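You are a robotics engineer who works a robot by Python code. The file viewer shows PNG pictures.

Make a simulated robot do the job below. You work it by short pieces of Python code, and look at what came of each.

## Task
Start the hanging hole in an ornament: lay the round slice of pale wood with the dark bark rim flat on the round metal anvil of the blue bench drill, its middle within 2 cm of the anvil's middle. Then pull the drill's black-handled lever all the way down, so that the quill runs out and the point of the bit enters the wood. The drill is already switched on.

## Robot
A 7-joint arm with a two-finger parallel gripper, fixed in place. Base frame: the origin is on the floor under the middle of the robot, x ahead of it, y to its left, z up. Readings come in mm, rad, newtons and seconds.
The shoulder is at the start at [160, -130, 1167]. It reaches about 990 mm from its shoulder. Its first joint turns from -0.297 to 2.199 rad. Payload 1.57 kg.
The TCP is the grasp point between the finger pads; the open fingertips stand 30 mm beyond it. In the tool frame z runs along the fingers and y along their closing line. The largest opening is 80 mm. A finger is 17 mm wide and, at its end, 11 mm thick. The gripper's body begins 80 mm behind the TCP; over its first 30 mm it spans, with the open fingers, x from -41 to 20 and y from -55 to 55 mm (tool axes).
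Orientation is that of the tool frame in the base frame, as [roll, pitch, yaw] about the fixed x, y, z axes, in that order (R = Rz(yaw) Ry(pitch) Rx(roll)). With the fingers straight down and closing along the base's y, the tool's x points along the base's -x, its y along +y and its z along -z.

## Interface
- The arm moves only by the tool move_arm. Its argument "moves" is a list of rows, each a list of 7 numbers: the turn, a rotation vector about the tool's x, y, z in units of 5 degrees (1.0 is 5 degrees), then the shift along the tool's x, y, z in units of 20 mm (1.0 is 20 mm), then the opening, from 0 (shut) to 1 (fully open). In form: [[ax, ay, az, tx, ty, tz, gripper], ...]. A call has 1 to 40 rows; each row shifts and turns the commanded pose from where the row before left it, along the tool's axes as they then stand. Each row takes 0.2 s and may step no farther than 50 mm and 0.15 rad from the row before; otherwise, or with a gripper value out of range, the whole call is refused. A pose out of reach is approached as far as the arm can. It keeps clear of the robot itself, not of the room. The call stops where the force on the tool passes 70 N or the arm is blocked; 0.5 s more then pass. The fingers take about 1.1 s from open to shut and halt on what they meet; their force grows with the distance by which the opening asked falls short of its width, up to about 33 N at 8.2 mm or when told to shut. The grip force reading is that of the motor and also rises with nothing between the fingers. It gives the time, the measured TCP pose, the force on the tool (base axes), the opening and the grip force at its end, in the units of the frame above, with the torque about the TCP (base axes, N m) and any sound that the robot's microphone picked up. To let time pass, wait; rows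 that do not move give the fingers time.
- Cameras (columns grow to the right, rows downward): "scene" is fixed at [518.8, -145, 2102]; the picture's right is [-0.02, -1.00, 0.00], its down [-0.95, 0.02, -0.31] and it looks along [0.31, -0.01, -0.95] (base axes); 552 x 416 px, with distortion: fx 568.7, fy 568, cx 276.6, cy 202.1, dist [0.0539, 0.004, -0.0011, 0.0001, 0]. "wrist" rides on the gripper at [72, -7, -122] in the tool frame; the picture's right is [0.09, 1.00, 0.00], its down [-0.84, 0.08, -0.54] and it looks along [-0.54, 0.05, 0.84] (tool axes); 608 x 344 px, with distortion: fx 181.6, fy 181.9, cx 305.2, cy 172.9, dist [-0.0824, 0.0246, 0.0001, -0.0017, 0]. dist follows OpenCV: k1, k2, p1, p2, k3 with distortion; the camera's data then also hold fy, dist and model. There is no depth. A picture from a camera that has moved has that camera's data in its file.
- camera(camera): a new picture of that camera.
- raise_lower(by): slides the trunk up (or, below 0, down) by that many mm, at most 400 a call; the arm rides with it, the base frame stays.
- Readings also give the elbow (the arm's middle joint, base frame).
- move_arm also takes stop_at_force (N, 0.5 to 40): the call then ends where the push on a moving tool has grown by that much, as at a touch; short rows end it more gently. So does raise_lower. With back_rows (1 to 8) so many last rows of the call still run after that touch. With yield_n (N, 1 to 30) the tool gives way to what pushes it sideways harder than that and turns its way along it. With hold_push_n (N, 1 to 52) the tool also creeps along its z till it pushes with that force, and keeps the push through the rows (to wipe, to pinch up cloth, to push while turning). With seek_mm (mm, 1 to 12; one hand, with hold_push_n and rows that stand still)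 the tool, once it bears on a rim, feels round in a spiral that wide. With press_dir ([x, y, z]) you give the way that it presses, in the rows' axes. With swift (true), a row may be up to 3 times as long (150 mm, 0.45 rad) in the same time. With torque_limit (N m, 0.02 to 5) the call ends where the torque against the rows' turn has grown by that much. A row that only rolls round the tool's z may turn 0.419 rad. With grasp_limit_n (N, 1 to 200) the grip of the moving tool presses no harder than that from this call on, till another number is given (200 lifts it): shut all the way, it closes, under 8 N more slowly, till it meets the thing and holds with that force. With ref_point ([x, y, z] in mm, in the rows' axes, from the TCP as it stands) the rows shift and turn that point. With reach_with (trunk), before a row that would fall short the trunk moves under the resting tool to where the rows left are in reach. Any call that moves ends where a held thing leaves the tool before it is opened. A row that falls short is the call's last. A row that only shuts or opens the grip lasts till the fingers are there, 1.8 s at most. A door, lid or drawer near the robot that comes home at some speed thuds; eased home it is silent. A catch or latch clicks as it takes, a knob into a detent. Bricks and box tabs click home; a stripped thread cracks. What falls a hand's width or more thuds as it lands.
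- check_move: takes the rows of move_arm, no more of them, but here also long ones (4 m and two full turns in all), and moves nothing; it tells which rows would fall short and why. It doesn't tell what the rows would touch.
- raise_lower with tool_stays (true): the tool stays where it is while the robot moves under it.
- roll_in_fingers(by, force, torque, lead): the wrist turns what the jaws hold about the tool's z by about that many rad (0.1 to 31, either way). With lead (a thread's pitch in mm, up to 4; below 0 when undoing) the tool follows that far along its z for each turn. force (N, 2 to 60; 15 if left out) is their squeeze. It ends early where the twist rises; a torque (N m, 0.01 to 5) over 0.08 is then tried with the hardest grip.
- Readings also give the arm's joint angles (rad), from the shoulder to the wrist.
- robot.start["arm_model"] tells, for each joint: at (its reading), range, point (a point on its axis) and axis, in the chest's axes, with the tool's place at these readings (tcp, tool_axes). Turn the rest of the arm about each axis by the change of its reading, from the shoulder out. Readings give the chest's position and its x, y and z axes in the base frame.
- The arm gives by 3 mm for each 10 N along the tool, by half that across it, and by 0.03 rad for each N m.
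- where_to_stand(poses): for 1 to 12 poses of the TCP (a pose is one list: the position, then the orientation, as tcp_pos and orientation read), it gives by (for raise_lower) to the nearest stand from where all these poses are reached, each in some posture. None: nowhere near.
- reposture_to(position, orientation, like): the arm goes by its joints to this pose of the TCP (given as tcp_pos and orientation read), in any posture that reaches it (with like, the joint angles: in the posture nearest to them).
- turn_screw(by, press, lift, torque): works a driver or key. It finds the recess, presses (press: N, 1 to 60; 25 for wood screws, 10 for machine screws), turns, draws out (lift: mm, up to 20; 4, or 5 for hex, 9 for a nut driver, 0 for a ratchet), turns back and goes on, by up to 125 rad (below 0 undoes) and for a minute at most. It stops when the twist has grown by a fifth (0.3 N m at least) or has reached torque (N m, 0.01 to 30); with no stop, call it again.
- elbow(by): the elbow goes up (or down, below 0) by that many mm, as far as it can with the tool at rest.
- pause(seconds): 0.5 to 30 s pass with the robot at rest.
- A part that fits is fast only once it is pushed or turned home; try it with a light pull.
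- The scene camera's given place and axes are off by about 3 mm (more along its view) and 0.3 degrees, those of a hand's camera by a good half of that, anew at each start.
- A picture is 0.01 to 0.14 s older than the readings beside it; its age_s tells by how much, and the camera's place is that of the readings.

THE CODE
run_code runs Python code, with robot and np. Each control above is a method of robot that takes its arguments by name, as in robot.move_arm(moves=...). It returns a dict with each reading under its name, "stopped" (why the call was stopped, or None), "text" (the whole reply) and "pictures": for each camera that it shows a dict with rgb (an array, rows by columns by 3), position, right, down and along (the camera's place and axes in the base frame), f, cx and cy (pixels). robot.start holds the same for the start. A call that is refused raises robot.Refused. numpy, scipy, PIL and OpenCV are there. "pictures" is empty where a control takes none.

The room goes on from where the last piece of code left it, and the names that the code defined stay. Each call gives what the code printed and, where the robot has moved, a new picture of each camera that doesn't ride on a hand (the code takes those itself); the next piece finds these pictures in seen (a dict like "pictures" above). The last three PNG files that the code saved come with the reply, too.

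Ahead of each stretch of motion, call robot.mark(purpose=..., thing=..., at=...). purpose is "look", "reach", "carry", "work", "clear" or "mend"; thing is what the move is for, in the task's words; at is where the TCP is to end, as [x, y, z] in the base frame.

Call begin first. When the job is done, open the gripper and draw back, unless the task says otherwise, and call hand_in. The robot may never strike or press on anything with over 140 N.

Request:
begin()

```text
The code runs in /workdir/runs/start0.
t: 0.0
tcp_pos: [414.5, 8.0, 1522.3]
orientation: [3.141, -0.002, 3.14]
contact_force: [0.1, -0.7, 0.1]
moment: [-0.02, 0.01, -0.03]
grip_width: 80.1
grip_force: 0.1
joint angles: [0.332, -0.202, 0.606, 1.319, 0.126, 1.986, 0.318]
elbow: [119.5, -92.2, 1567.6]
trunk travel left (down, up): [-742.0, 48.0]
chest position: [158.6, -0.2, 1166.4]
chest axes: [[1.0, -0.0004, -0.0003], [0.0004, 1.0, -0.0003], [0.0003, 0.0003, 1.0]]
at 0 s; pictures: scene
```

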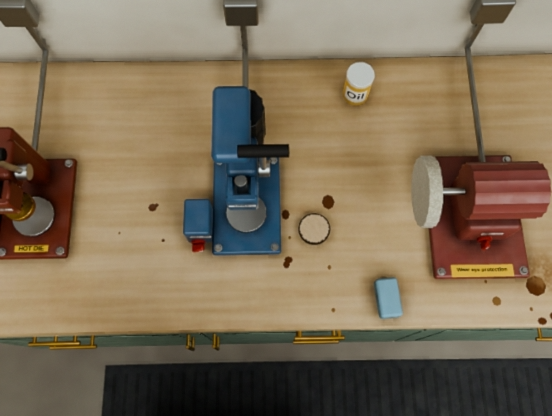

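```python
from PIL import Image
import cv2
print({k:(v if k not in('pictures',) else None) for k,v in robot.start.items()})
s=robot.camera(camera='scene'); w=robot.camera(camera='wrist')
S=s['pictures']['scene']; W=w['pictures']['wrist']
for P in (S,W): print({k:v for k,v in P.items() if k!='rgb'})
def save(P,name,box=None,sc=3):
    im=Image.fromarray(P['rgb'] if isinstance(P,dict) else P)
    if box: im=im.crop(box)
    im=im.resize((int(im.width*sc),int(im.height*sc)),Image.BICUBIC); im.save(name)
save(S,'s.png',(160,60,360,280),5); save(W,'w.png',None,2.5)
```

```text
{'stopped': None, 'text': 't: 0.0\ntcp_pos: [414.5, 8.0, 1522.3]\norientation: [3.141, -0.002, 3.14]\ncontact_force: [0.1, -0.7, 0.1]\nmoment: [-0.02, 0.01, -0.03]\ngrip_width: 80.1\ngrip_force: 0.1\njoint angles: [0.332, -0.202, 0.606, 1.319, 0.126, 1.986, 0.318]\nelbow: [119.5, -92.2, 1567.6]\ntrunk travel left (down, up): [-742.0, 48.0]\nchest position: [158.6, -0.2, 1166.4]\nchest axes: [[1.0, -0.0004, -0.0003], [0.0004, 1.0, -0.0003], [0.0003, 0.0003, 1.0]]', 't': 0.0, 'tcp_pos': [414.5, 8.0, 1522.3], 'orientation': [3.141, -0.002, 3.14], 'contact_force': [0.1, -0.7, 0.1], 'moment': [-0.02, 0.01, -0.03], 'grip_width': 80.1, 'grip_force': 0.1, 'joint angles': [0.332, -0.202, 0.606, 1.319, 0.126, 1.986, 0.318], 'elbow': [119.5, -92.2, 1567.6], 'trunk travel left (down, up)': [-742.0, 48.0], 'chest position': [158.6, -0.2, 1166.4], 'chest axes': [[1.0, -0.0004, -0.0003], [0.0004, 1.0, -0.0003], [0.0003, 0.0003, 1.0]], 'pictures': None, 'arm_model': {'at': [0.33091, -0.20281, 0.60615, 1.31929, 0.12584, 1.98653, 0.3173], 'range': [[-0.2618, 2.16421], [-0.31416, 2.70526], [-2.56563, 2.56563], [0.03491, 2.56563], [-2.86234, 2.86234], [-2.00713, 2.00713], [-3.00197, 3.00197]], 'point': [[-0.3, -130.3, -99.6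], [-0.3, -130.4, 0.4], [-23.4, -122.5, 118.8], [-40.2, -93.3, 401.4], [42.8, -61.0, 483.0], [253.9, 8.1, 581.3], [253.9, 8.2, 511.3]], 'axis': [[0.0003, 0.0003, -1.0], [0.3249, 0.9458, 0.0004], [-0.1907, 0.0651, 0.9795], [-0.2608, 0.9586, -0.1145], [0.8692, 0.2847, 0.4043], [-0.3114, 0.9503, 0.0004], [0.0004, 0.0005, -1.0]], 'slides': [False, False, False, False, False, False, False], 'tcp': [254.0, 8.3, 356.3], 'tool_axes': [[-1.0, 0.0005, -0.0004], [0.0005, 1.0, 0.0005], [0.0004, 0.0005, -1.0]]}}
{'position': array([ 518.8, -145. , 2102. ]), 'right': array([-0.0248, -0.9997,  0.    ]), 'down': array([-0.9513,  0.0236, -0.3074]), 'along': array([ 0.3073, -0.0076, -0.9516]), 'f': 568.7, 'cx': 276.6, 'cy': 202.1, 'fy': 568.0, 'dist': array([ 0.0539,  0.004 , -0.0011,  0.0001,  0.    ]), 'model': 'radial', 'age_s': 0.027}
{'position': array([ 343.9,    3. , 1643.6]), 'right': array([-9.180e-02,  9.958e-01,  6.000e-04]), 'down': array([0.8372, 0.0768, 0.5415]), 'along': array([ 0.5391,  0.0503, -0.8407]), 'f': 181.6, 'cx': 305.2, 'cy': 172.9, 'fy': 181.9, 'dist': array([-0.0824,  0.0246,  0.0001, -0.0017,  0.    ]), 'model': 'radial', 'age_s': 0.03}
at 2 s; pictures: s.png, w.png
```

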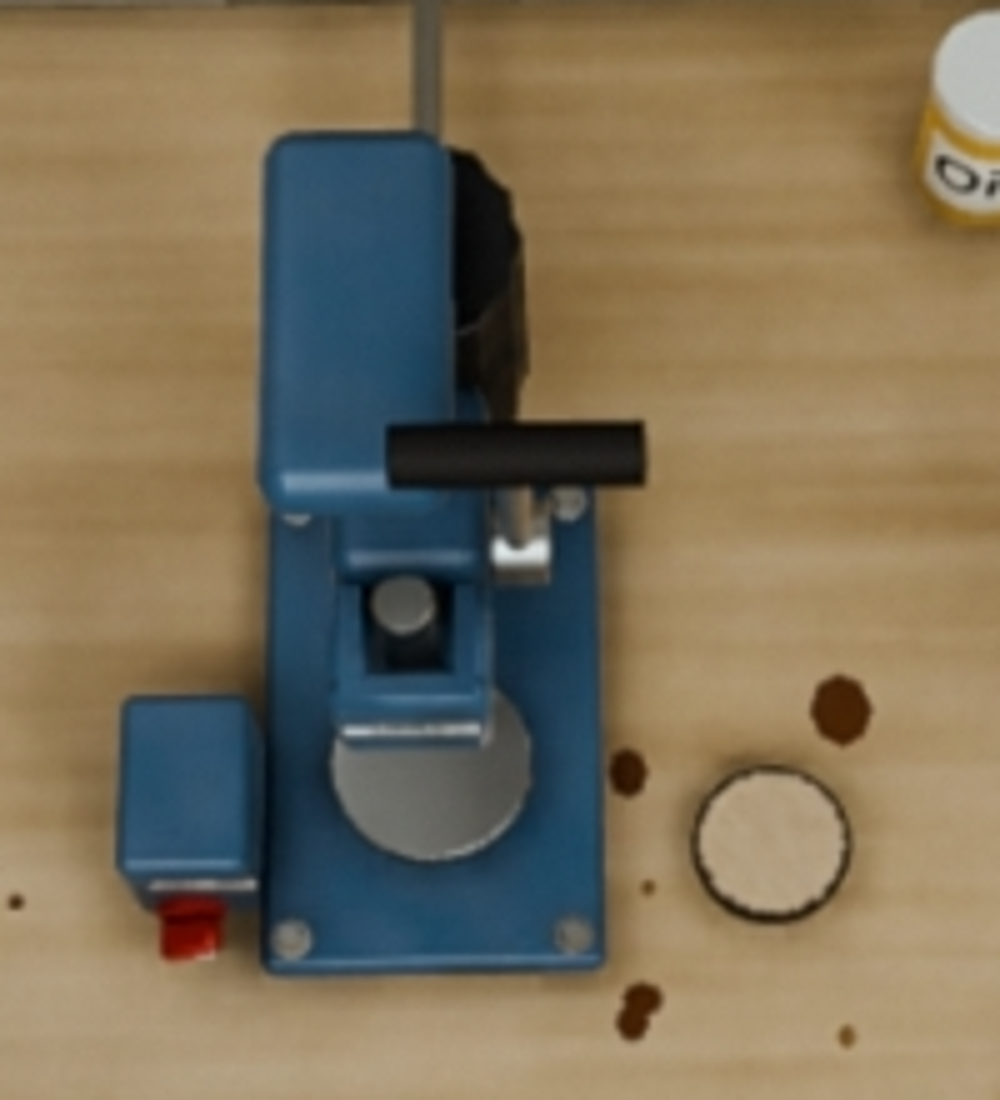

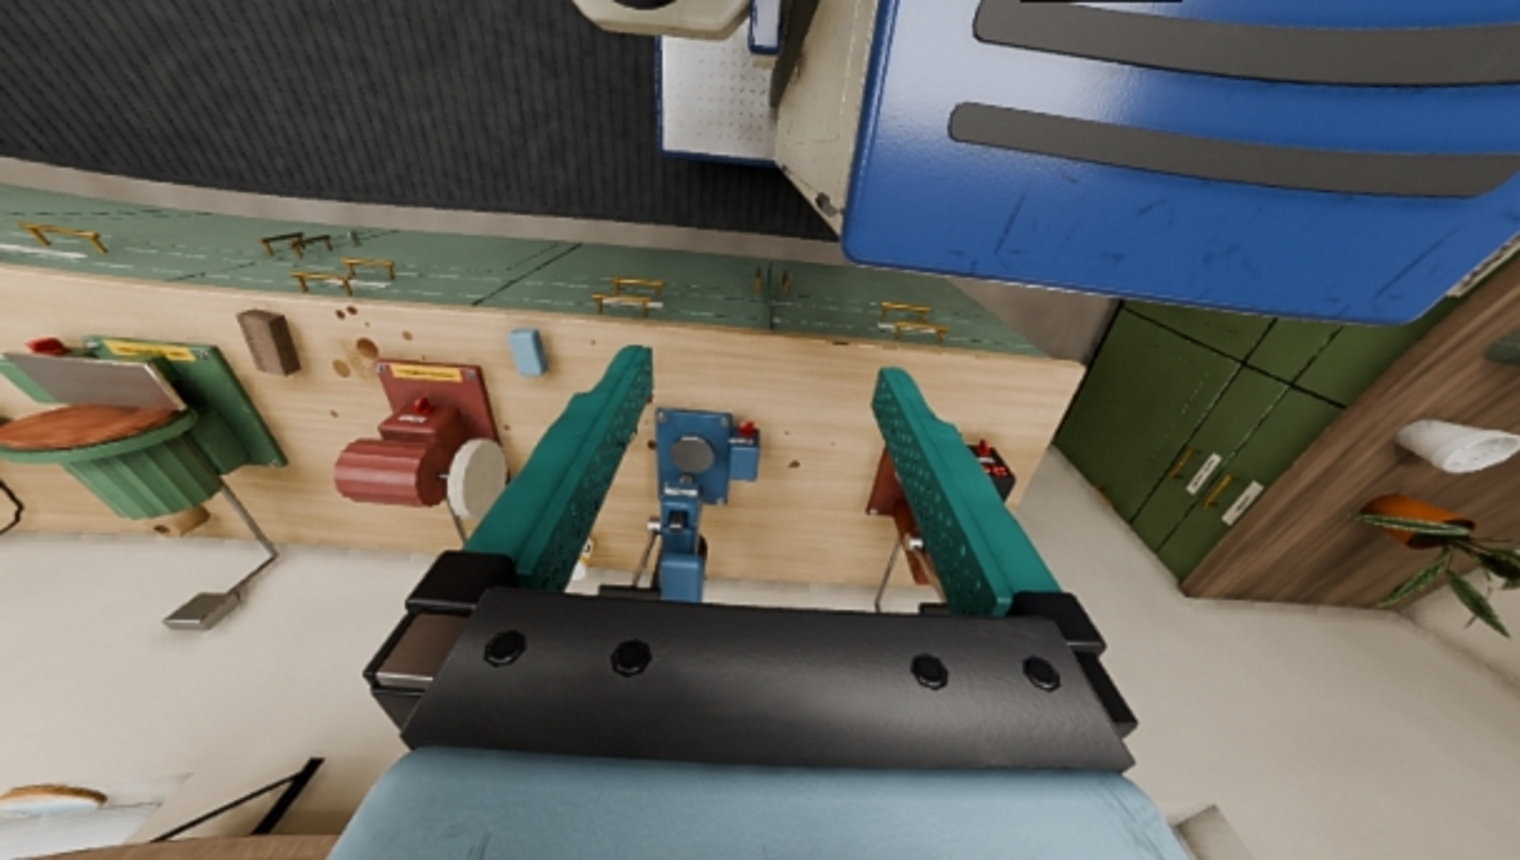

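```python
from scipy.spatial.transform import Rotation as Rot
def Kof(P): return np.array([[P['f'],0,P['cx']],[0,P['fy'],P['cy']],[0,0,1]])
def ray(P,u,v):
    p=cv2.undistortPointsIter(np.array([[[u,v]]],float),Kof(P),np.array(P['dist']),None,None,(cv2.TERM_CRITERIA_COUNT|cv2.TERM_CRITERIA_EPS,100,1e-9))[0,0]
    d=p[0]*np.array(P['right'])+p[1]*np.array(P['down'])+np.array(P['along'])
    return np.array(P['position']),d/np.linalg.norm(d)
def proj(P,X):
    X=np.atleast_2d(np.array(X,float))-np.array(P['position'])
    c=np.stack([X@P['right'],X@P['down'],X@P['along']],1)
    return cv2.projectPoints(c,np.zeros(3),np.zeros(3),Kof(P),np.array(P['dist']))[0][:,0]
def onz(P,u,v,z):
    o,d=ray(P,u,v); return o+d*(z-o[2])/d[2]
def tri(*obs):
    A=np.zeros((3,3));b=np.zeros(3)
    for P,u,v in obs:
        o,d=ray(P,u,v);M=np.eye(3)-np.outer(d,d);A+=M;b+=M@o
    X=np.linalg.solve(A,b)
    return X.round(1),[ (proj(P,X)[0]-[u,v]).round(1) for P,u,v in obs]
from PIL import ImageDraw
def grid(P,name,box,sc,step=10,pts=None,gain=1):
    im=Image.fromarray((np.clip((P['rgb']/255.)**(1/gain),0,1)*255).astype(np.uint8)).crop(box); im=im.resize((im.width*sc,im.height*sc),Image.BICUBIC)
    d=ImageDraw.Draw(im)
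    for u in range((box[0]//step+1)*step,box[2],step):
        x=(u-box[0]+.5)*sc; d.line([x,0,x,8],fill='yellow'); d.text((x+2,8),str(u),fill='yellow')
    for v in range((box[1]//step+1)*step,box[3],step):
        y=(v-box[1]+.5)*sc; d.line([0,y,8,y],fill='yellow'); d.text((10,y-5),str(v),fill='yellow')
    if pts is not None:
        for u,v in proj(P,pts):
            x=(u-box[0]+.5)*sc;y=(v-box[1]+.5)*sc; d.ellipse([x-1.5,y-1.5,x+1.5,y+1.5],fill='red')
    im.save(name)
grid(W,'w.png',(230,150,320,250),10,gain=1.3)
grid(S,'s.png',(175,130,335,270),7,gain=1.3)
```

```text
at 2 s; pictures: w.png, s.png
```

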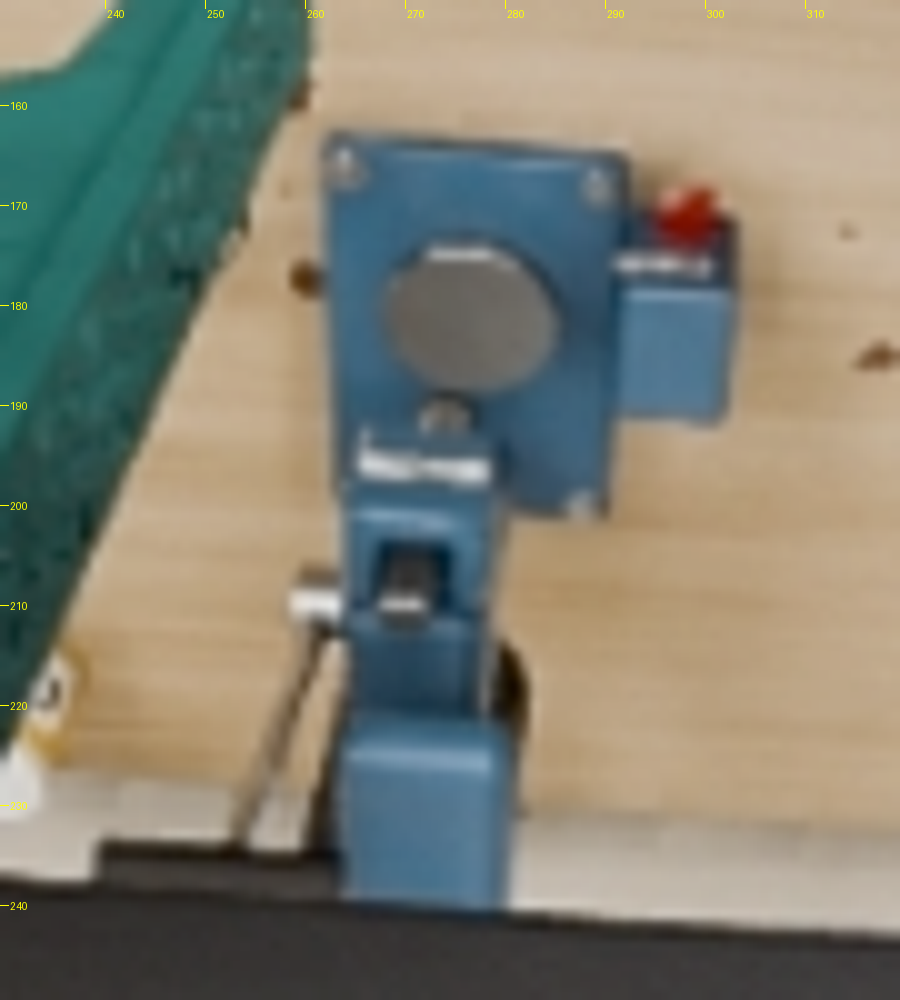

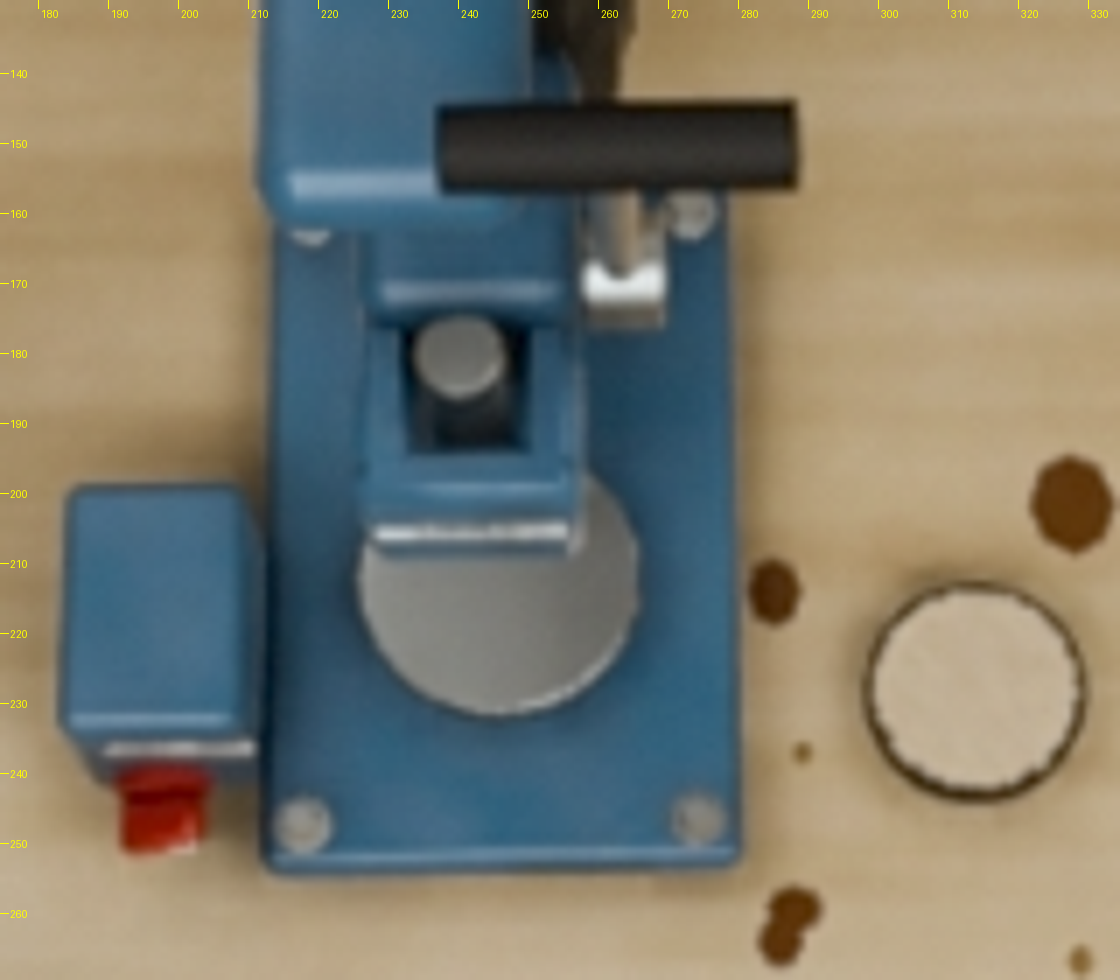

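```python
for n,a,b in [('boltFL',(217.5,247.3),(289.3,167.7)),('boltFR',(274,246.3),(264,165.8)),('anvil',(245.6,212.3),(276.5,181.6)),
 ('stain',(285,214.2),(260,177.3)),('stain2',(153,207.5),(317.2,185.2)),('quilltop',(240,180.3),(269.8,210.8)),('hub',(263.5,170.5),(261,209.5)),('handleR',(288.3,150),(239,237)),('box',(196,215.5),(297,185)),('eraser',(388,298),(210.5,141))]:
    print(n,tri((S,*a),(W,*b)))
for z in (880,900,920): print(z,onz(S,313.6,228,z),onz(S,298,228,z)-onz(S,329.5,228,z), onz(S,276,331,z))
```

```text
boltFL (array([808.5, -27.3, 886.9]), [array([2. , 0.8]), array([0.9, 0.4])])
boltFR (array([ 806.4, -150.1,  891.1]), [array([1.7, 0.9]), array([0.7, 0.5])])
anvil (array([881.6, -88.3, 907.4]), [array([1.1, 0.5]), array([0.5, 0.2])])
stain (array([ 882.7, -175.7,  880.2]), [array([1.2, 0.7]), array([0.6, 0.3])])
stain2 (array([908.4, 121.5, 875.1]), [array([1.1, 0.2]), array([0.5, 0.2])])
quilltop (array([ 881.9,  -88.8, 1110.9]), [array([1.4, 0.6]), array([0.6, 0.3])])
hub (array([ 913.5, -132.5, 1075.9]), [array([1.5, 0.7]), array([0.7, 0.3])])
handleR (array([ 883.3, -174.9, 1245.5]), [array([1.1, 0.5]), array([0.5, 0.3])])
box (array([866.3,  14.8, 943.4]), [array([1.3, 0.4]), array([0.6, 0.2])])
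eraser (array([ 686.9, -382. ,  910.5]), [array([0.4, 0.4]), array([0.2, 0.2])])
880 [ 850.76119896 -235.54505491  880.        ] [ 1.72349621 70.0209859   0.        ] [ 628.74236808 -146.43316859  880.        ]
900 [ 845.32811878 -234.06313912  900.        ] [ 1.69528841 68.87497958  0.        ] [ 626.94298399 -146.40971248  900.        ]
920 [ 839.8950386  -232.58122332  920.        ] [ 1.66708062 67.72897326  0.        ] [ 625.1435999  -146.38625636  920.        ]
at 2 s; pictures: none, as the robot has not moved
```

```python
from scipy.spatial.transform import Slerp
from scipy.interpolate import CubicSpline, PchipInterpolator
R0=np.diag([-1.,1,-1])
def Rp(pitch,yaw=0,roll=0):
    return Rot.from_euler('z',yaw,degrees=True).as_matrix()@Rot.from_euler('y',-pitch,degrees=True).as_matrix()@R0@Rot.from_euler('z',roll,degrees=True).as_matrix()
def pose(r): return np.array(r['tcp_pos'],float),Rot.from_euler('xyz',r['orientation']).as_matrix()
def torows(p,R,seq):
    rows=[]
    for q,Q,g in seq:
        a=Rot.from_matrix(R.T@Q).as_rotvec(degrees=True)/5; t=R.T@(q-p)/20
        rows.append([*map(float,a),*map(float,t),float(g)]); p,R=q,Q
    return rows
def path(wps,v=40,w=0.12,nmin=3,ease=True):
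    P=np.array([x[0] for x in wps],float);Rs=Rot.from_matrix([x[1] for x in wps]);G=[x[2] for x in wps]
    d=[max(np.linalg.norm(P[i+1]-P[i])/v,(Rs[i].inv()*Rs[i+1]).magnitude()/w,1e-3) for i in range(len(P)-1)]
    s=np.r_[0,np.cumsum(d)]; f=PchipInterpolator(s,P); sl=Slerp(s,Rs)
    n=max(nmin,int(np.ceil(s[-1]+(2 if ease else 0))))
    wt=np.ones(n)
    if ease and n>=4: wt[0]=wt[-1]=.33; wt[1]=wt[-2]=.7
    u=np.clip(np.cumsum(wt)/wt.sum()*s[-1],0,s[-1])
    return [(f(x),sl(x).as_matrix(),np.interp(x,s,G)) for x in u]
def show(r):
    print({k:r.get(k) for k in('stopped','t','tcp_pos','orientation','contact_force','moment','grip_width','grip_force','joint angles','elbow')})
p,R=pose(robot.start)
seq=path([(p,R,1),(np.array([765,-235,1005.]),Rp(48),1)])
rows=torows(p,R,seq); print(len(rows))
print(robot.check_move(moves=rows)['text'])
def eul(R): return list(map(float,Rot.from_matrix(R).as_euler('xyz')))
ps=[[832,-235,908]+eul(Rp(48)),[866,-88,935]+eul(Rp(48)),[760,-88,960]+eul(Rp(48))]
print(robot.where_to_stand(poses=ps)['text'])
for roll in (90,-90):
    ps=[[883,-157,1245]+eul(Rp(45,0,roll)),[790,-157,1200]+eul(Rp(60,0,roll)),[741,-157,1076]+eul(Rp(70,0,roll)),[765,-157,990]+eul(Rp(70,0,roll))]
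    print(robot.where_to_stand(poses=ps)['text'])
```

```text
19
every row is in reach
by: 0.0
by: 0.0
by: 0.0
at 4 s; pictures: scene
```

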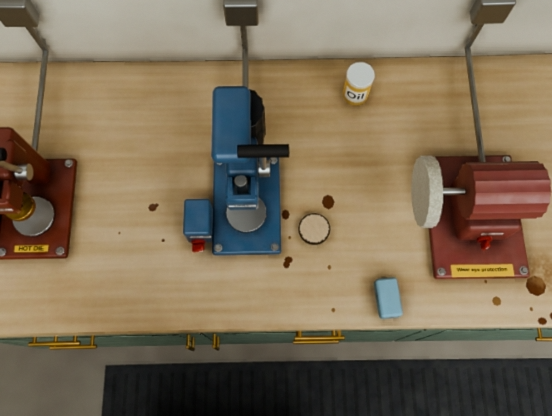

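```python
print(Rp(48).round(2))
robot.mark(purpose='reach',thing='round slice of pale wood',at=[765,-235,1005])
r=robot.move_arm(moves=rows); show(r)
W1=robot.camera(camera='wrist')['pictures']['wrist']
Image.fromarray(W1['rgb'][::-1,::-1]).resize((1520,860),Image.BICUBIC).save('w.png')
```

```text
[[-0.67  0.    0.74]
 [ 0.    1.    0.  ]
 [-0.74  0.   -0.67]]
{'stopped': None, 't': 9.4, 'tcp_pos': [766.1, -232.6, 1004.6], 'orientation': [-3.138, 0.837, -3.136], 'contact_force': [0.1, 1.3, 0.5], 'moment': [0.02, -0.01, 0.0], 'grip_width': 80.1, 'grip_force': 0.0, 'joint angles': [0.447, 0.654, 0.267, 2.091, -0.162, -0.403, -0.131], 'elbow': [416.3, -240.6, 1465.0]}
at 10 s; pictures: scene, w.png
```

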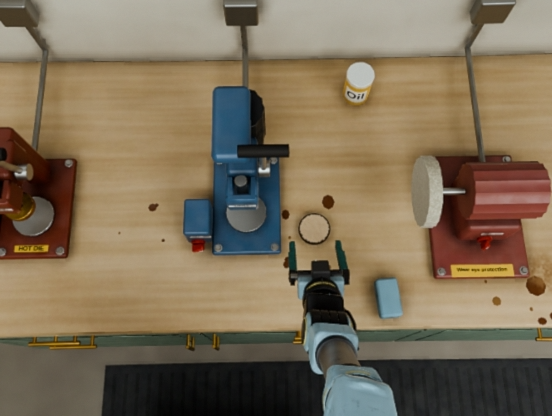

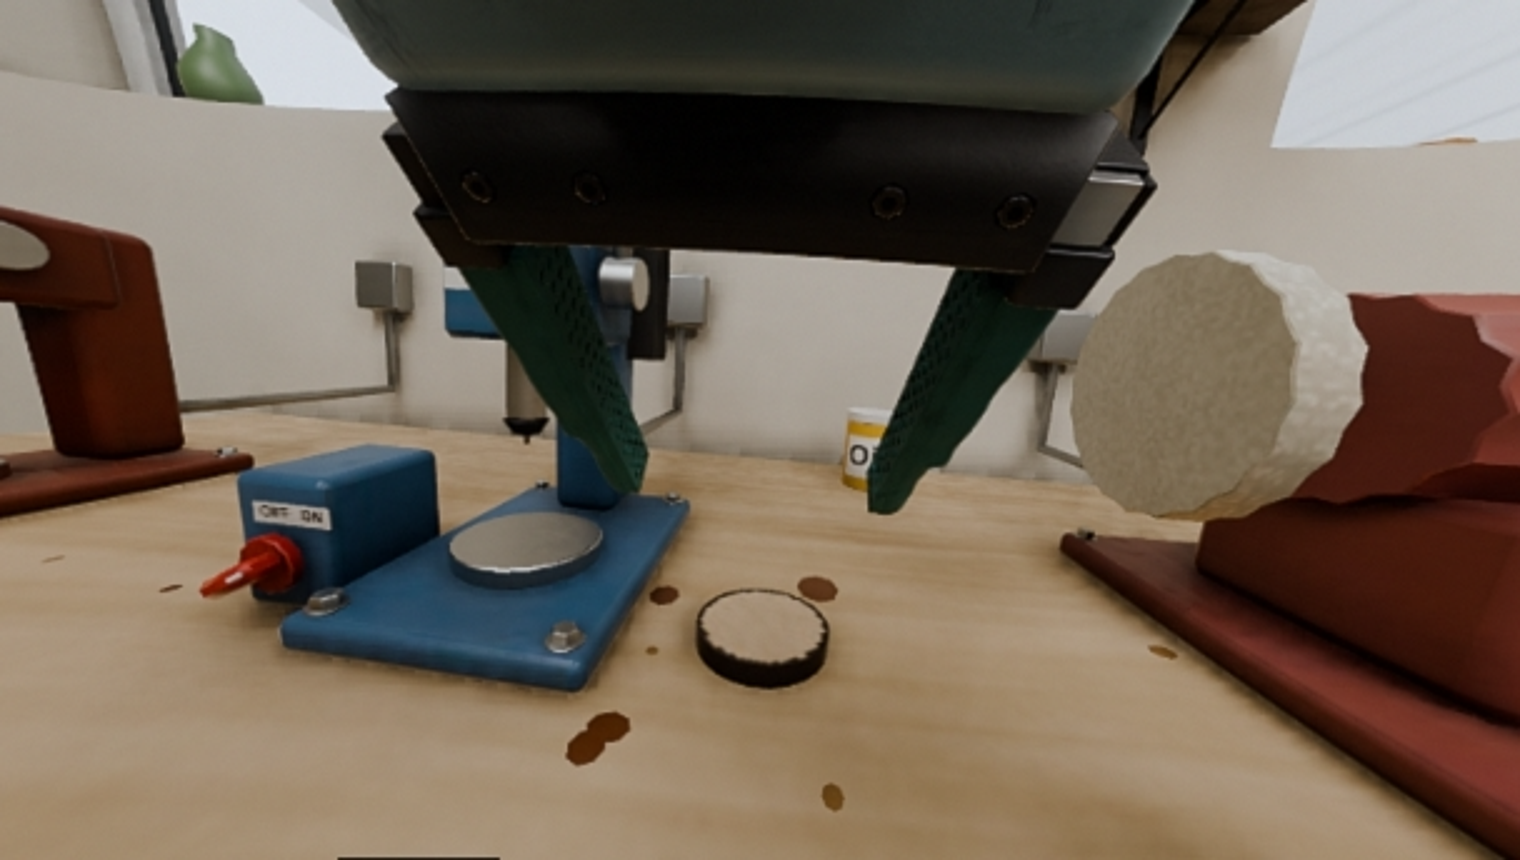

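```python
def flip(P):
    Q=dict(P); h,w=P['rgb'].shape[:2]
    Q['rgb']=P['rgb'][::-1,::-1].copy(); Q['right']=-P['right'];Q['down']=-P['down'];Q['cx']=w-1-P['cx'];Q['cy']=h-1-P['cy']
    d=np.array(P['dist']).copy(); d[2:4]*=-1; Q['dist']=d; return Q
F1=flip(W1); S1=seen['scene']
grid(F1,'a.png',(220,215,350,330),8,gain=1.4)
grid(F1,'b.png',(105,90,285,285),6,gain=1.4)
grid(S1,'c.png',(270,200,390,380),6,gain=1.4)
```

```text
at 10 s; pictures: a.png, b.png, c.png
```

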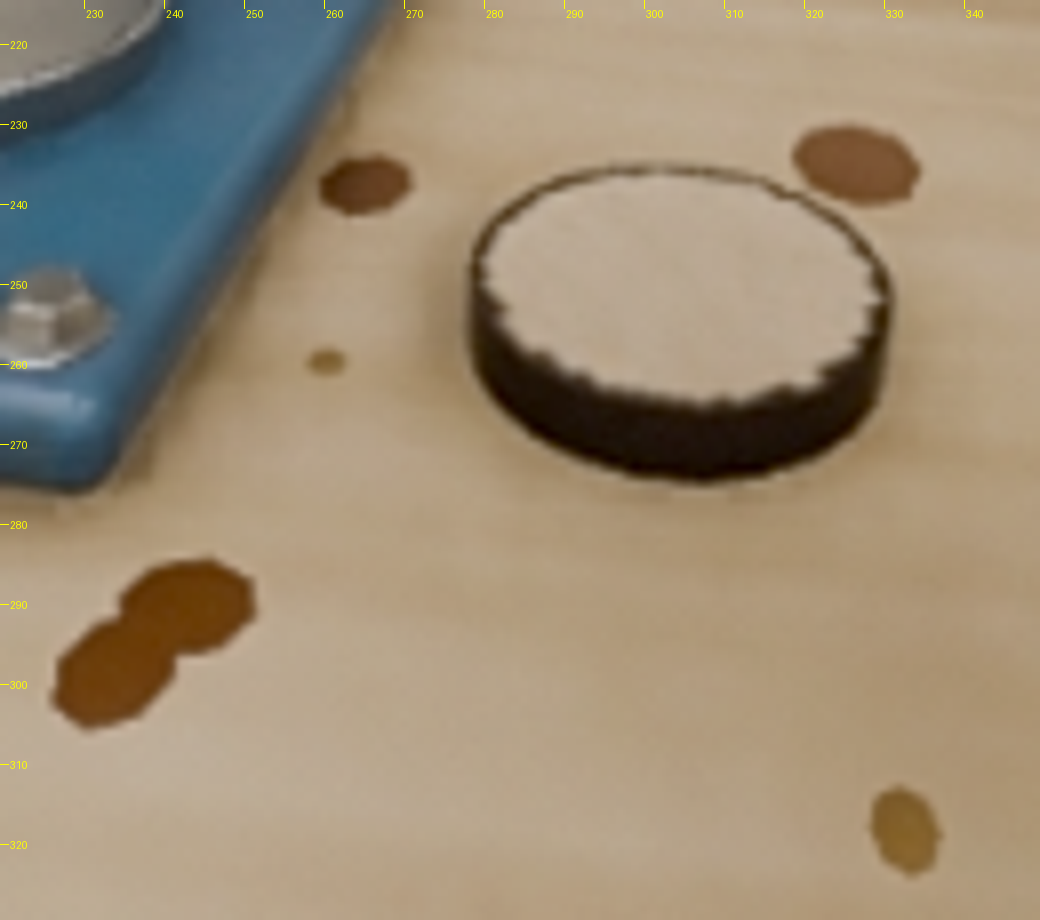

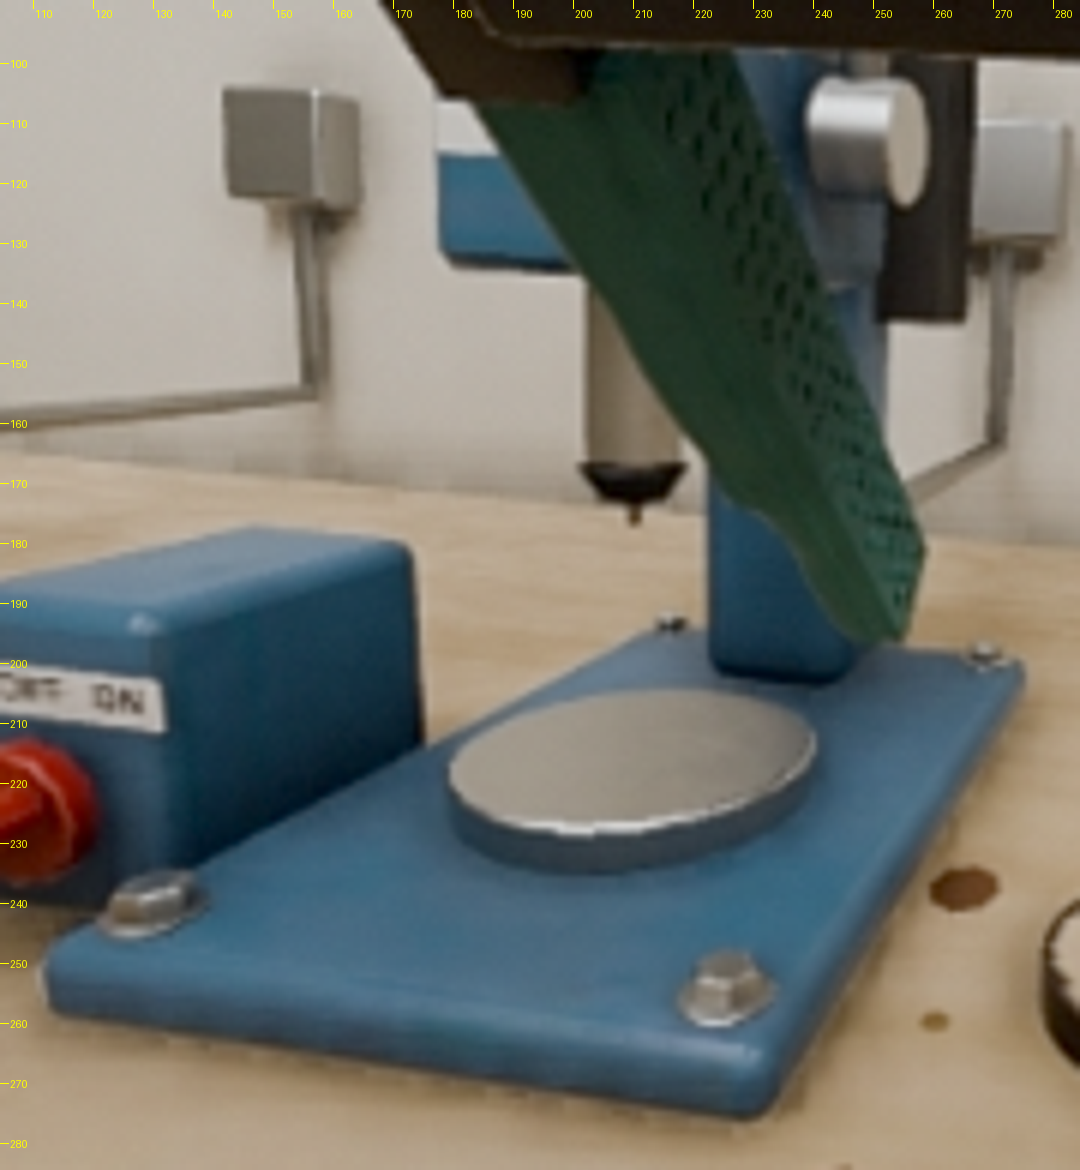

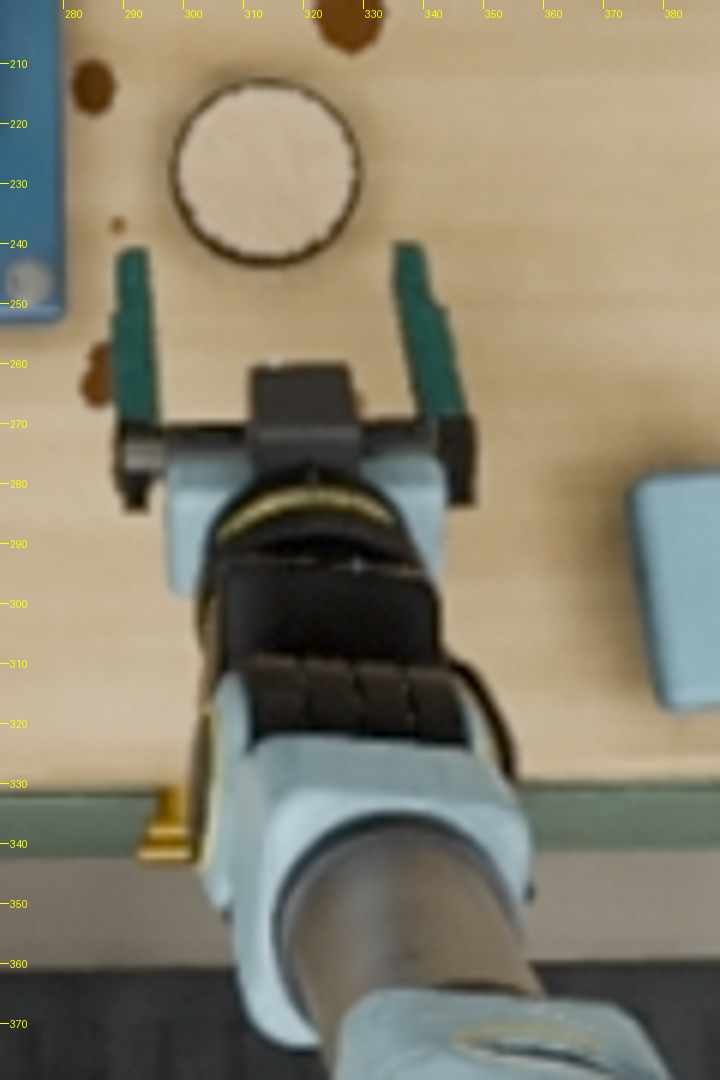

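```python
from scipy.optimize import least_squares
for n,a,b in [('st',(285,214.2),(265.2,237.6)),('st big',(327.6,201.4),(326.5,235.1)),('small',(289,237),(260.3,259.7)),('y',(328.9,266.7),(332.6,318.3)),('d1',(288,259.3),(243,290.2)),('boltFR',(274,246.3),(225.8,251)),('boltFL',(217.5,247.3),(130,237)),('boltBR',(273,160),(268.7,197.5)),('slice',(313.6,227.8),(304.3,249.5)),('hubend',(269.3,169.5),(255.8,113.3))]:
    print(n,tri((S,*a),(F1,*b)))
def circfit(obs,x0):
    def f(x):
        return [np.linalg.norm(onz(P,u,v,x[2])[:2]-x[:2])-x[3] for P,u,v in obs]
    s=least_squares(f,x0); return s.x.round(1),np.round(s.fun,1)
an=[(F1,179.2,218.5),(F1,203,228.5),(F1,240.3,213),(F1,216,204),(F1,190,208.7),(F1,228,223.7),(S,225.7,212),(S,265.7,212),(S,246,231.6),(S,260,226),(S,231.5,226)]
print('anvil',circfit(an,[882,-88,905,43]))
sl=[(F1,278.3,249),(F1,302,234.7),(F1,331,252),(F1,306,266.5),(S,298,228),(S,329.5,228),(S,313.6,212.4),(S,313.6,243.3)]
print('slice',circfit(sl,[848,-235,890,34]))
def atxy(P,u,v,xy):
    o,d=ray(P,u,v); t=(np.array(xy)-o[:2])@d[:2]/(d[:2]@d[:2]); return (o+t*d).round(1)
print('bit',atxy(F1,210.2,177,(882,-88)),atxy(F1,210.2,167,(882,-88)))
print('head FL bottom',tri((F1,178,133.5),(S,226.5,209.3)), tri((F1,178,133.5),(W,279,193)))
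for z in (872,875,878): print(onz(F1,306,274.7,z))
p,R=pose(r)
print(proj(S1,[p+R@[0,40,30],p+R@[0,-40,30]]),proj(F1,[p+R@[x,y,30] for y in(40,-40) for x in(-8.5,8.5)]))
grid(F1,'a.png',(180,90,430,220),5,gain=1.6,pts=[p+R@[x,y,z] for y in(40,-40) for x in(-8.5,8.5) for z in (30,20,10,0,-20,-40)])
```

```text
st (array([ 885.5, -174.7,  878.3]), [array([ 0.8, -0.3]), array([-1.2,  0.2])])
st big (array([ 912.4, -272.1,  878.9]), [array([0.9, 0. ]), array([-1.2, -0.1])])
small (array([ 832.8, -182. ,  877.5]), [array([ 0.8, -0.3]), array([-1.5,  0.3])])
y (array([ 762.5, -267.1,  879.5]), [array([1. , 0.1]), array([-2.5, -0.5])])
d1 (array([ 782.9, -178.1,  876.4]), [array([ 0.7, -0.4]), array([-1.8,  0.6])])
boltFR (array([ 807. , -148.3,  902.1]), [array([ 0.8, -0.5]), array([-1.9,  0.6])])
boltFL (array([807.4, -25. , 902.7]), [array([ 0.3, -0.4]), array([-1.1,  0.4])])
boltBR (array([1007. , -150.3,  903.3]), [array([ 0.6, -0.2]), array([-0.6,  0.1])])
slice (array([ 849., -237.,  889.]), [array([ 0.9, -0.1]), array([-1.6,  0. ])])
hubend (array([ 920. , -142.7, 1069.4]), [array([ 1. , -0.4]), array([-1.3,  0. ])])
anvil (array([885.1, -87.2, 907.8,  45.4]), array([-2.2,  1.2,  0.1,  1.5,  0.1,  0.7, -0.5, -2.5,  0.9,  0.1,  0.6]))
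slice (array([ 848.4, -237.2,  891.3,   35.2]), array([-2.5,  0.5,  1.9,  0.8,  1.7, -2.7,  0.1,  0.3]))
bit [882.8 -89.4 968.8] [882.9 -89.5 984. ]
head FL bottom (array([ 854.4,  -56.7, 1030.2]), [array([-2.5,  0.2]), array([ 1.1, -1. ])]) (array([ 850.3,  -63.8, 1030.6]), [array([ 0., -0.]), array([ 0., -0.])])
[ 822.87082351 -243.75007342  872.        ]
[ 819.24433746 -243.67028481  875.        ]
[ 815.61785141 -243.5904962   878.        ]
[[296.8828588  244.74647913]
 [336.55970859 243.66967074]] [[260.26344751 181.71177826]
 [256.29119557 198.20194092]
 [345.48201245 188.71417601]
 [346.14704533 206.01261726]]
at 10 s; pictures: a.png
```

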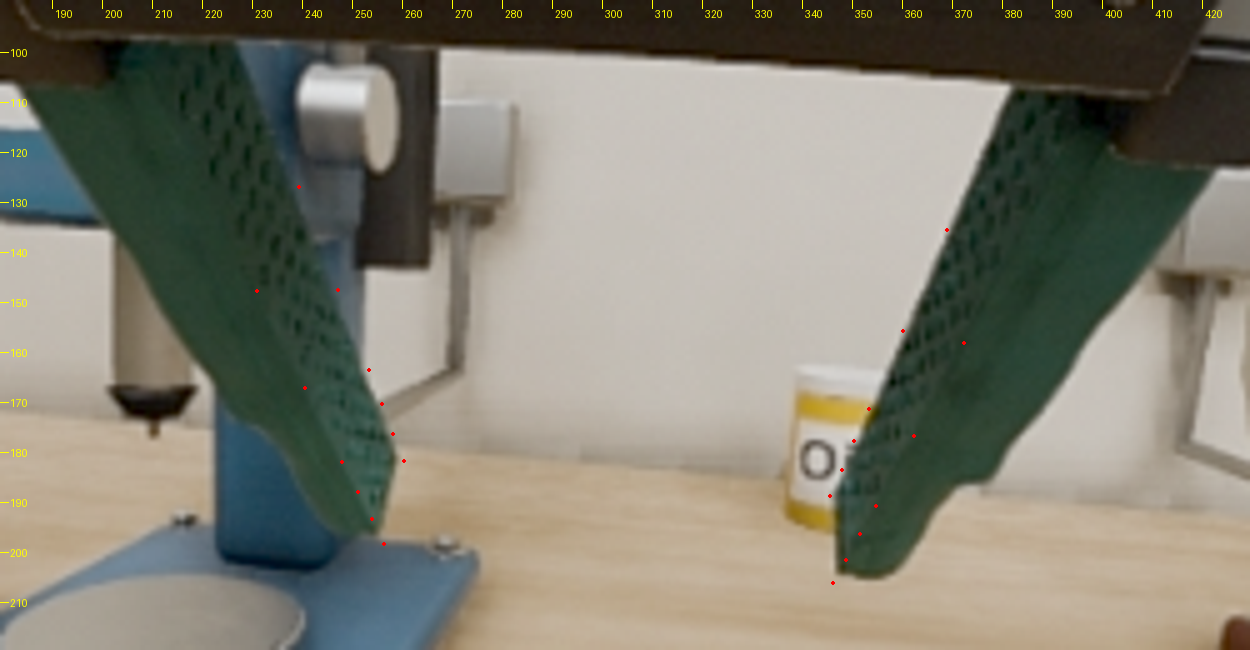

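```python
print(proj(S1,[p+R@[-41,0,-80],p+R@[-41,0,-110]]))
robot.mark(purpose='reach',thing='round slice of pale wood',at=[833,-239,906])
seq=path([(p,R,1),(np.array([821,-239,928.]),Rp(48),1)],v=28)
r=robot.move_arm(moves=torows(p,R,seq)); show(r)
F2=flip(robot.camera(camera='wrist')['pictures']['wrist'])
th=np.linspace(0,2*np.pi,36,endpoint=False)
def circ(c,rad): return [np.array(c)+[rad*np.cos(t),rad*np.sin(t),0] for t in th]
grid(F2,'a.png',(220,150,390,270),7,gain=1.4,pts=circ([849,-239,890],34.5))
grid(F2,'b.png',(0,0,608,344),2,step=50,gain=1.4,pts=circ([884,-89,908],44))
```

```text
[[321.92463491 259.74009972]
 [323.4270035  269.73153632]]
{'stopped': None, 't': 11.3, 'tcp_pos': [821.0, -240.0, 928.6], 'orientation': [-3.139, 0.839, -3.134], 'contact_force': [-0.4, -0.5, 0.4], 'moment': [0.04, 0.02, -0.01], 'grip_width': 80.1, 'grip_force': 0.1, 'joint angles': [0.394, 0.887, 0.229, 1.88, -0.155, -0.424, -0.159], 'elbow': [471.2, -253.1, 1393.2]}
at 12 s; pictures: scene, a.png, b.png
```

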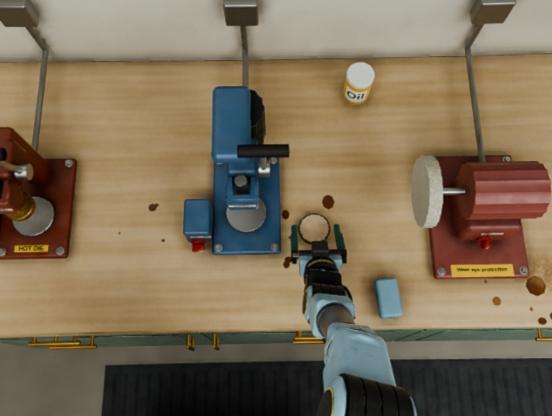

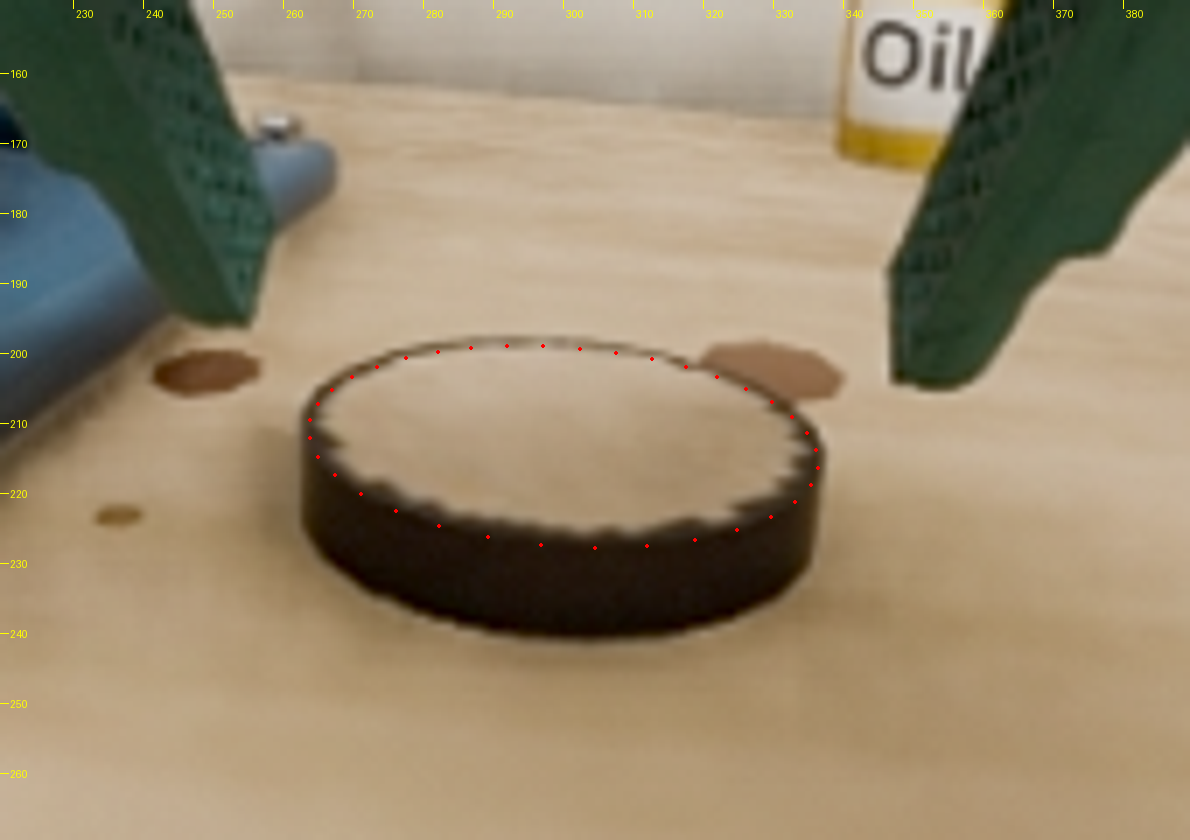

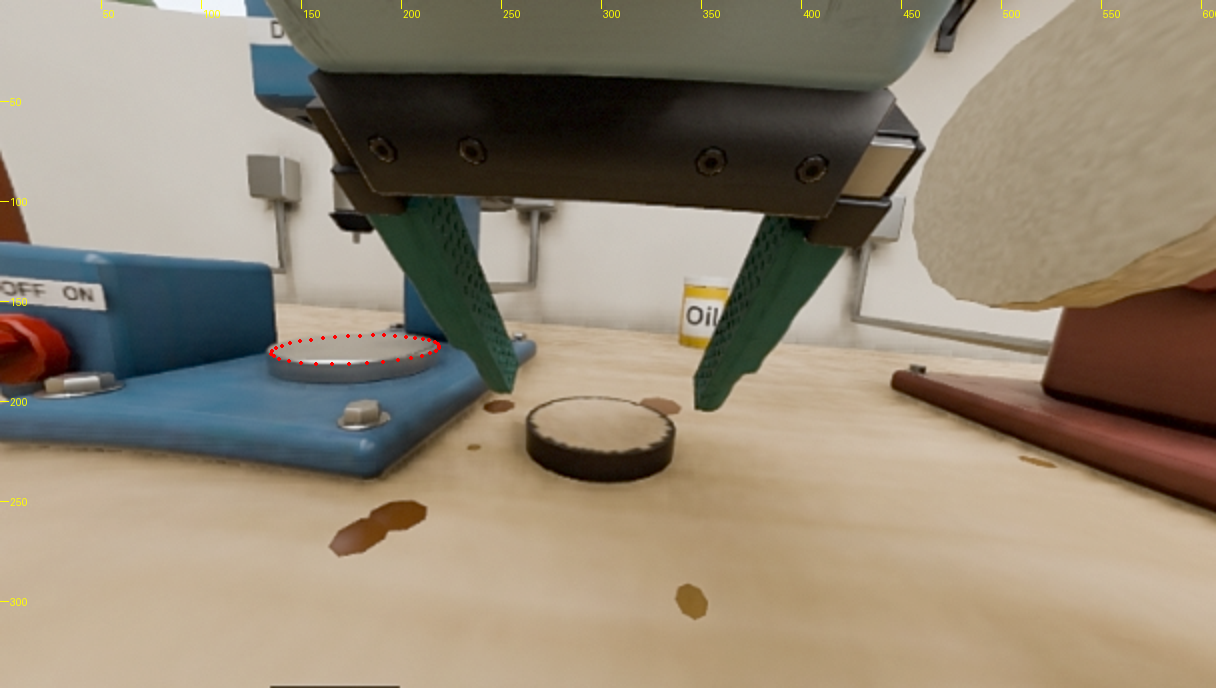

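```python
print(tri((F1,265.2,237.6),(F2,249,202.7)),tri((F1,260.3,259.7),(F2,236.5,223.3)),tri((F1,332.6,318.3),(F2,345.5,302.3)),tri((F1,210.2,177),(F2,177.5,121)))
p,R=pose(r)
seq=path([(p,R,1),(np.array([834,-239,906.5]),Rp(48),1)],v=10)
r=robot.move_arm(moves=torows(p,R,seq),stop_at_force=5); show(r)
if not r['stopped']:
    r=robot.move_arm(moves=[[0,0,0,0,0,0,0]],grasp_limit_n=20); show(r)
F3=flip(robot.camera(camera='wrist')['pictures']['wrist'])
grid(F3,'a.png',(220,130,390,250),7,gain=1.4,pts=circ([849,-239,891],35))
```

```text
(array([ 882.7, -176.9,  880.2]), [array([-0.2,  0.1]), array([ 0.3, -0.2])]) (array([ 829.4, -184.5,  880.4]), [array([-0.3,  0.3]), array([ 0.5, -0.3])]) (array([ 770.9, -271.6,  869.2]), [array([0.4, 0.4]), array([-0.6, -0.7])]) (array([878.3, -91.6, 969.6]), [array([-0.3,  0.2]), array([ 0.5, -0.2])])
{'stopped': None, 't': 15.2, 'tcp_pos': [834.3, -239.7, 907.1], 'orientation': [3.134, 0.836, 3.131], 'contact_force': [-0.7, 0.3, -0.1], 'moment': [0.01, 0.03, 0.03], 'grip_width': 80.1, 'grip_force': 0.0, 'joint angles': [0.38, 0.949, 0.223, 1.82, -0.148, -0.426, -0.159], 'elbow': [487.4, -250.7, 1371.2]}
{'stopped': None, 't': 16.2, 'tcp_pos': [835.2, -240.3, 908.1], 'orientation': [3.128, 0.836, 3.127], 'contact_force': [1.0, 0.2, -0.8], 'moment': [0.03, 0.0, 0.01], 'grip_width': 68.7, 'grip_force': 18.4, 'joint angles': [0.38, 0.949, 0.223, 1.817, -0.148, -0.422, -0.157], 'elbow': [487.4, -250.7, 1371.2]}
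at 16 s; pictures: scene, a.png
```

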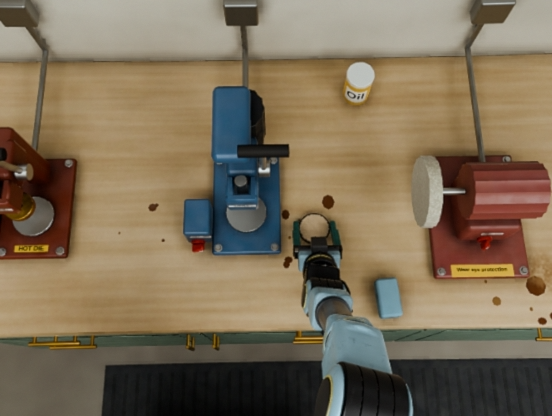

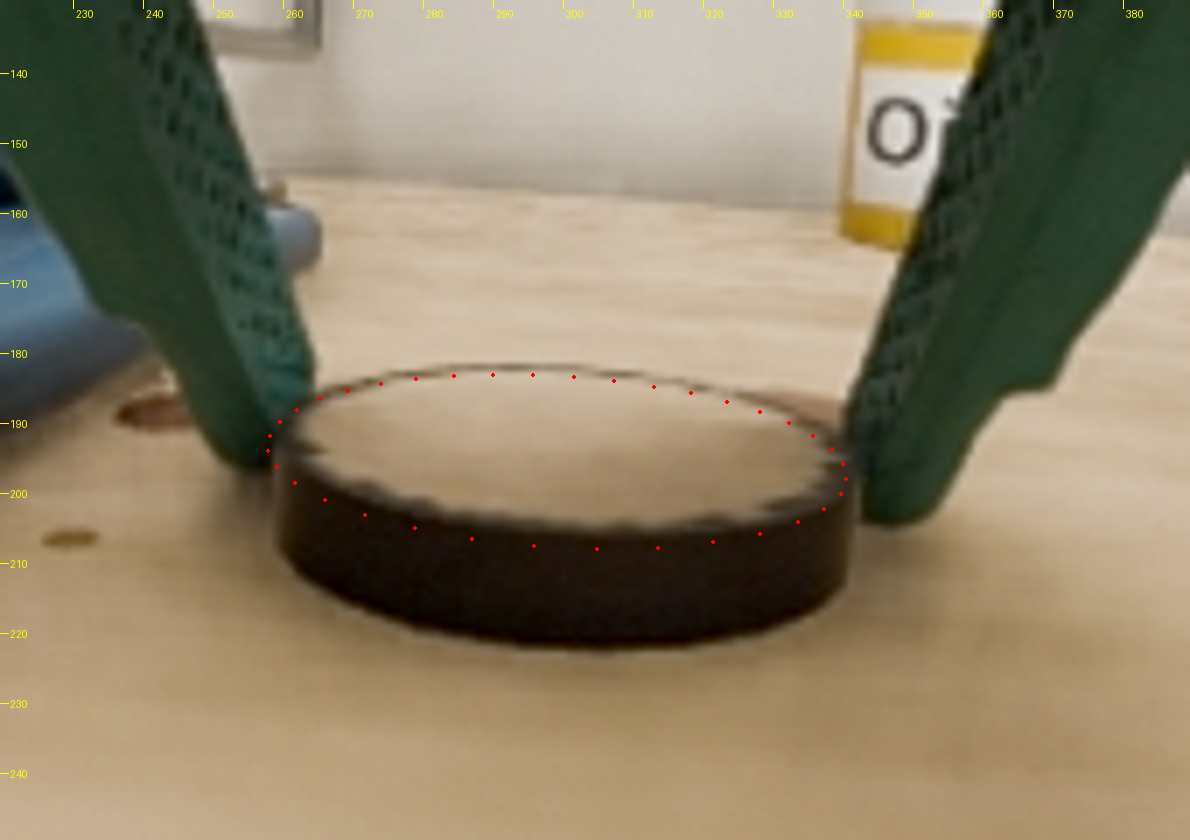

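```python
pg,Rg=pose(r)
robot.mark(purpose='carry',thing='round slice of pale wood',at=[868,-90,936])
p,R=np.array([834.5,-239.5,907.3]),Rp(48)
seq=path([(p,R,0),(np.array([834,-236,935.]),Rp(48),0),(np.array([835,-200,951.]),Rp(48),0),(np.array([843,-120,952.]),Rp(48),0),(np.array([860,-90,948.]),Rp(48),0)],v=22)
r=robot.move_arm(moves=torows(p,R,seq)); show(r)
F4=flip(robot.camera(camera='wrist')['pictures']['wrist'])
p,R=pose(r)
held=[p+R@Rg.T@(q-pg) for q in circ([849.5,-240,892],35)]
grid(F4,'a.png',(220,100,390,250),7,gain=1.4,pts=held+circ([884,-89,908],44))
grid(F4,'b.png',(0,0,608,344),2,step=50,gain=1.4)
```

```text
{'stopped': None, 't': 19.1, 'tcp_pos': [859.2, -88.1, 948.3], 'orientation': [3.135, 0.837, 3.129], 'contact_force': [-0.1, -0.3, 0.2], 'moment': [-0.01, -0.02, -0.05], 'grip_width': 68.7, 'grip_force': 19.1, 'joint angles': [-0.038, 0.867, 0.052, 1.787, 0.232, -0.358, -0.19], 'elbow': [492.9, -114.4, 1398.1]}
at 19 s; pictures: scene, a.png, b.png
```

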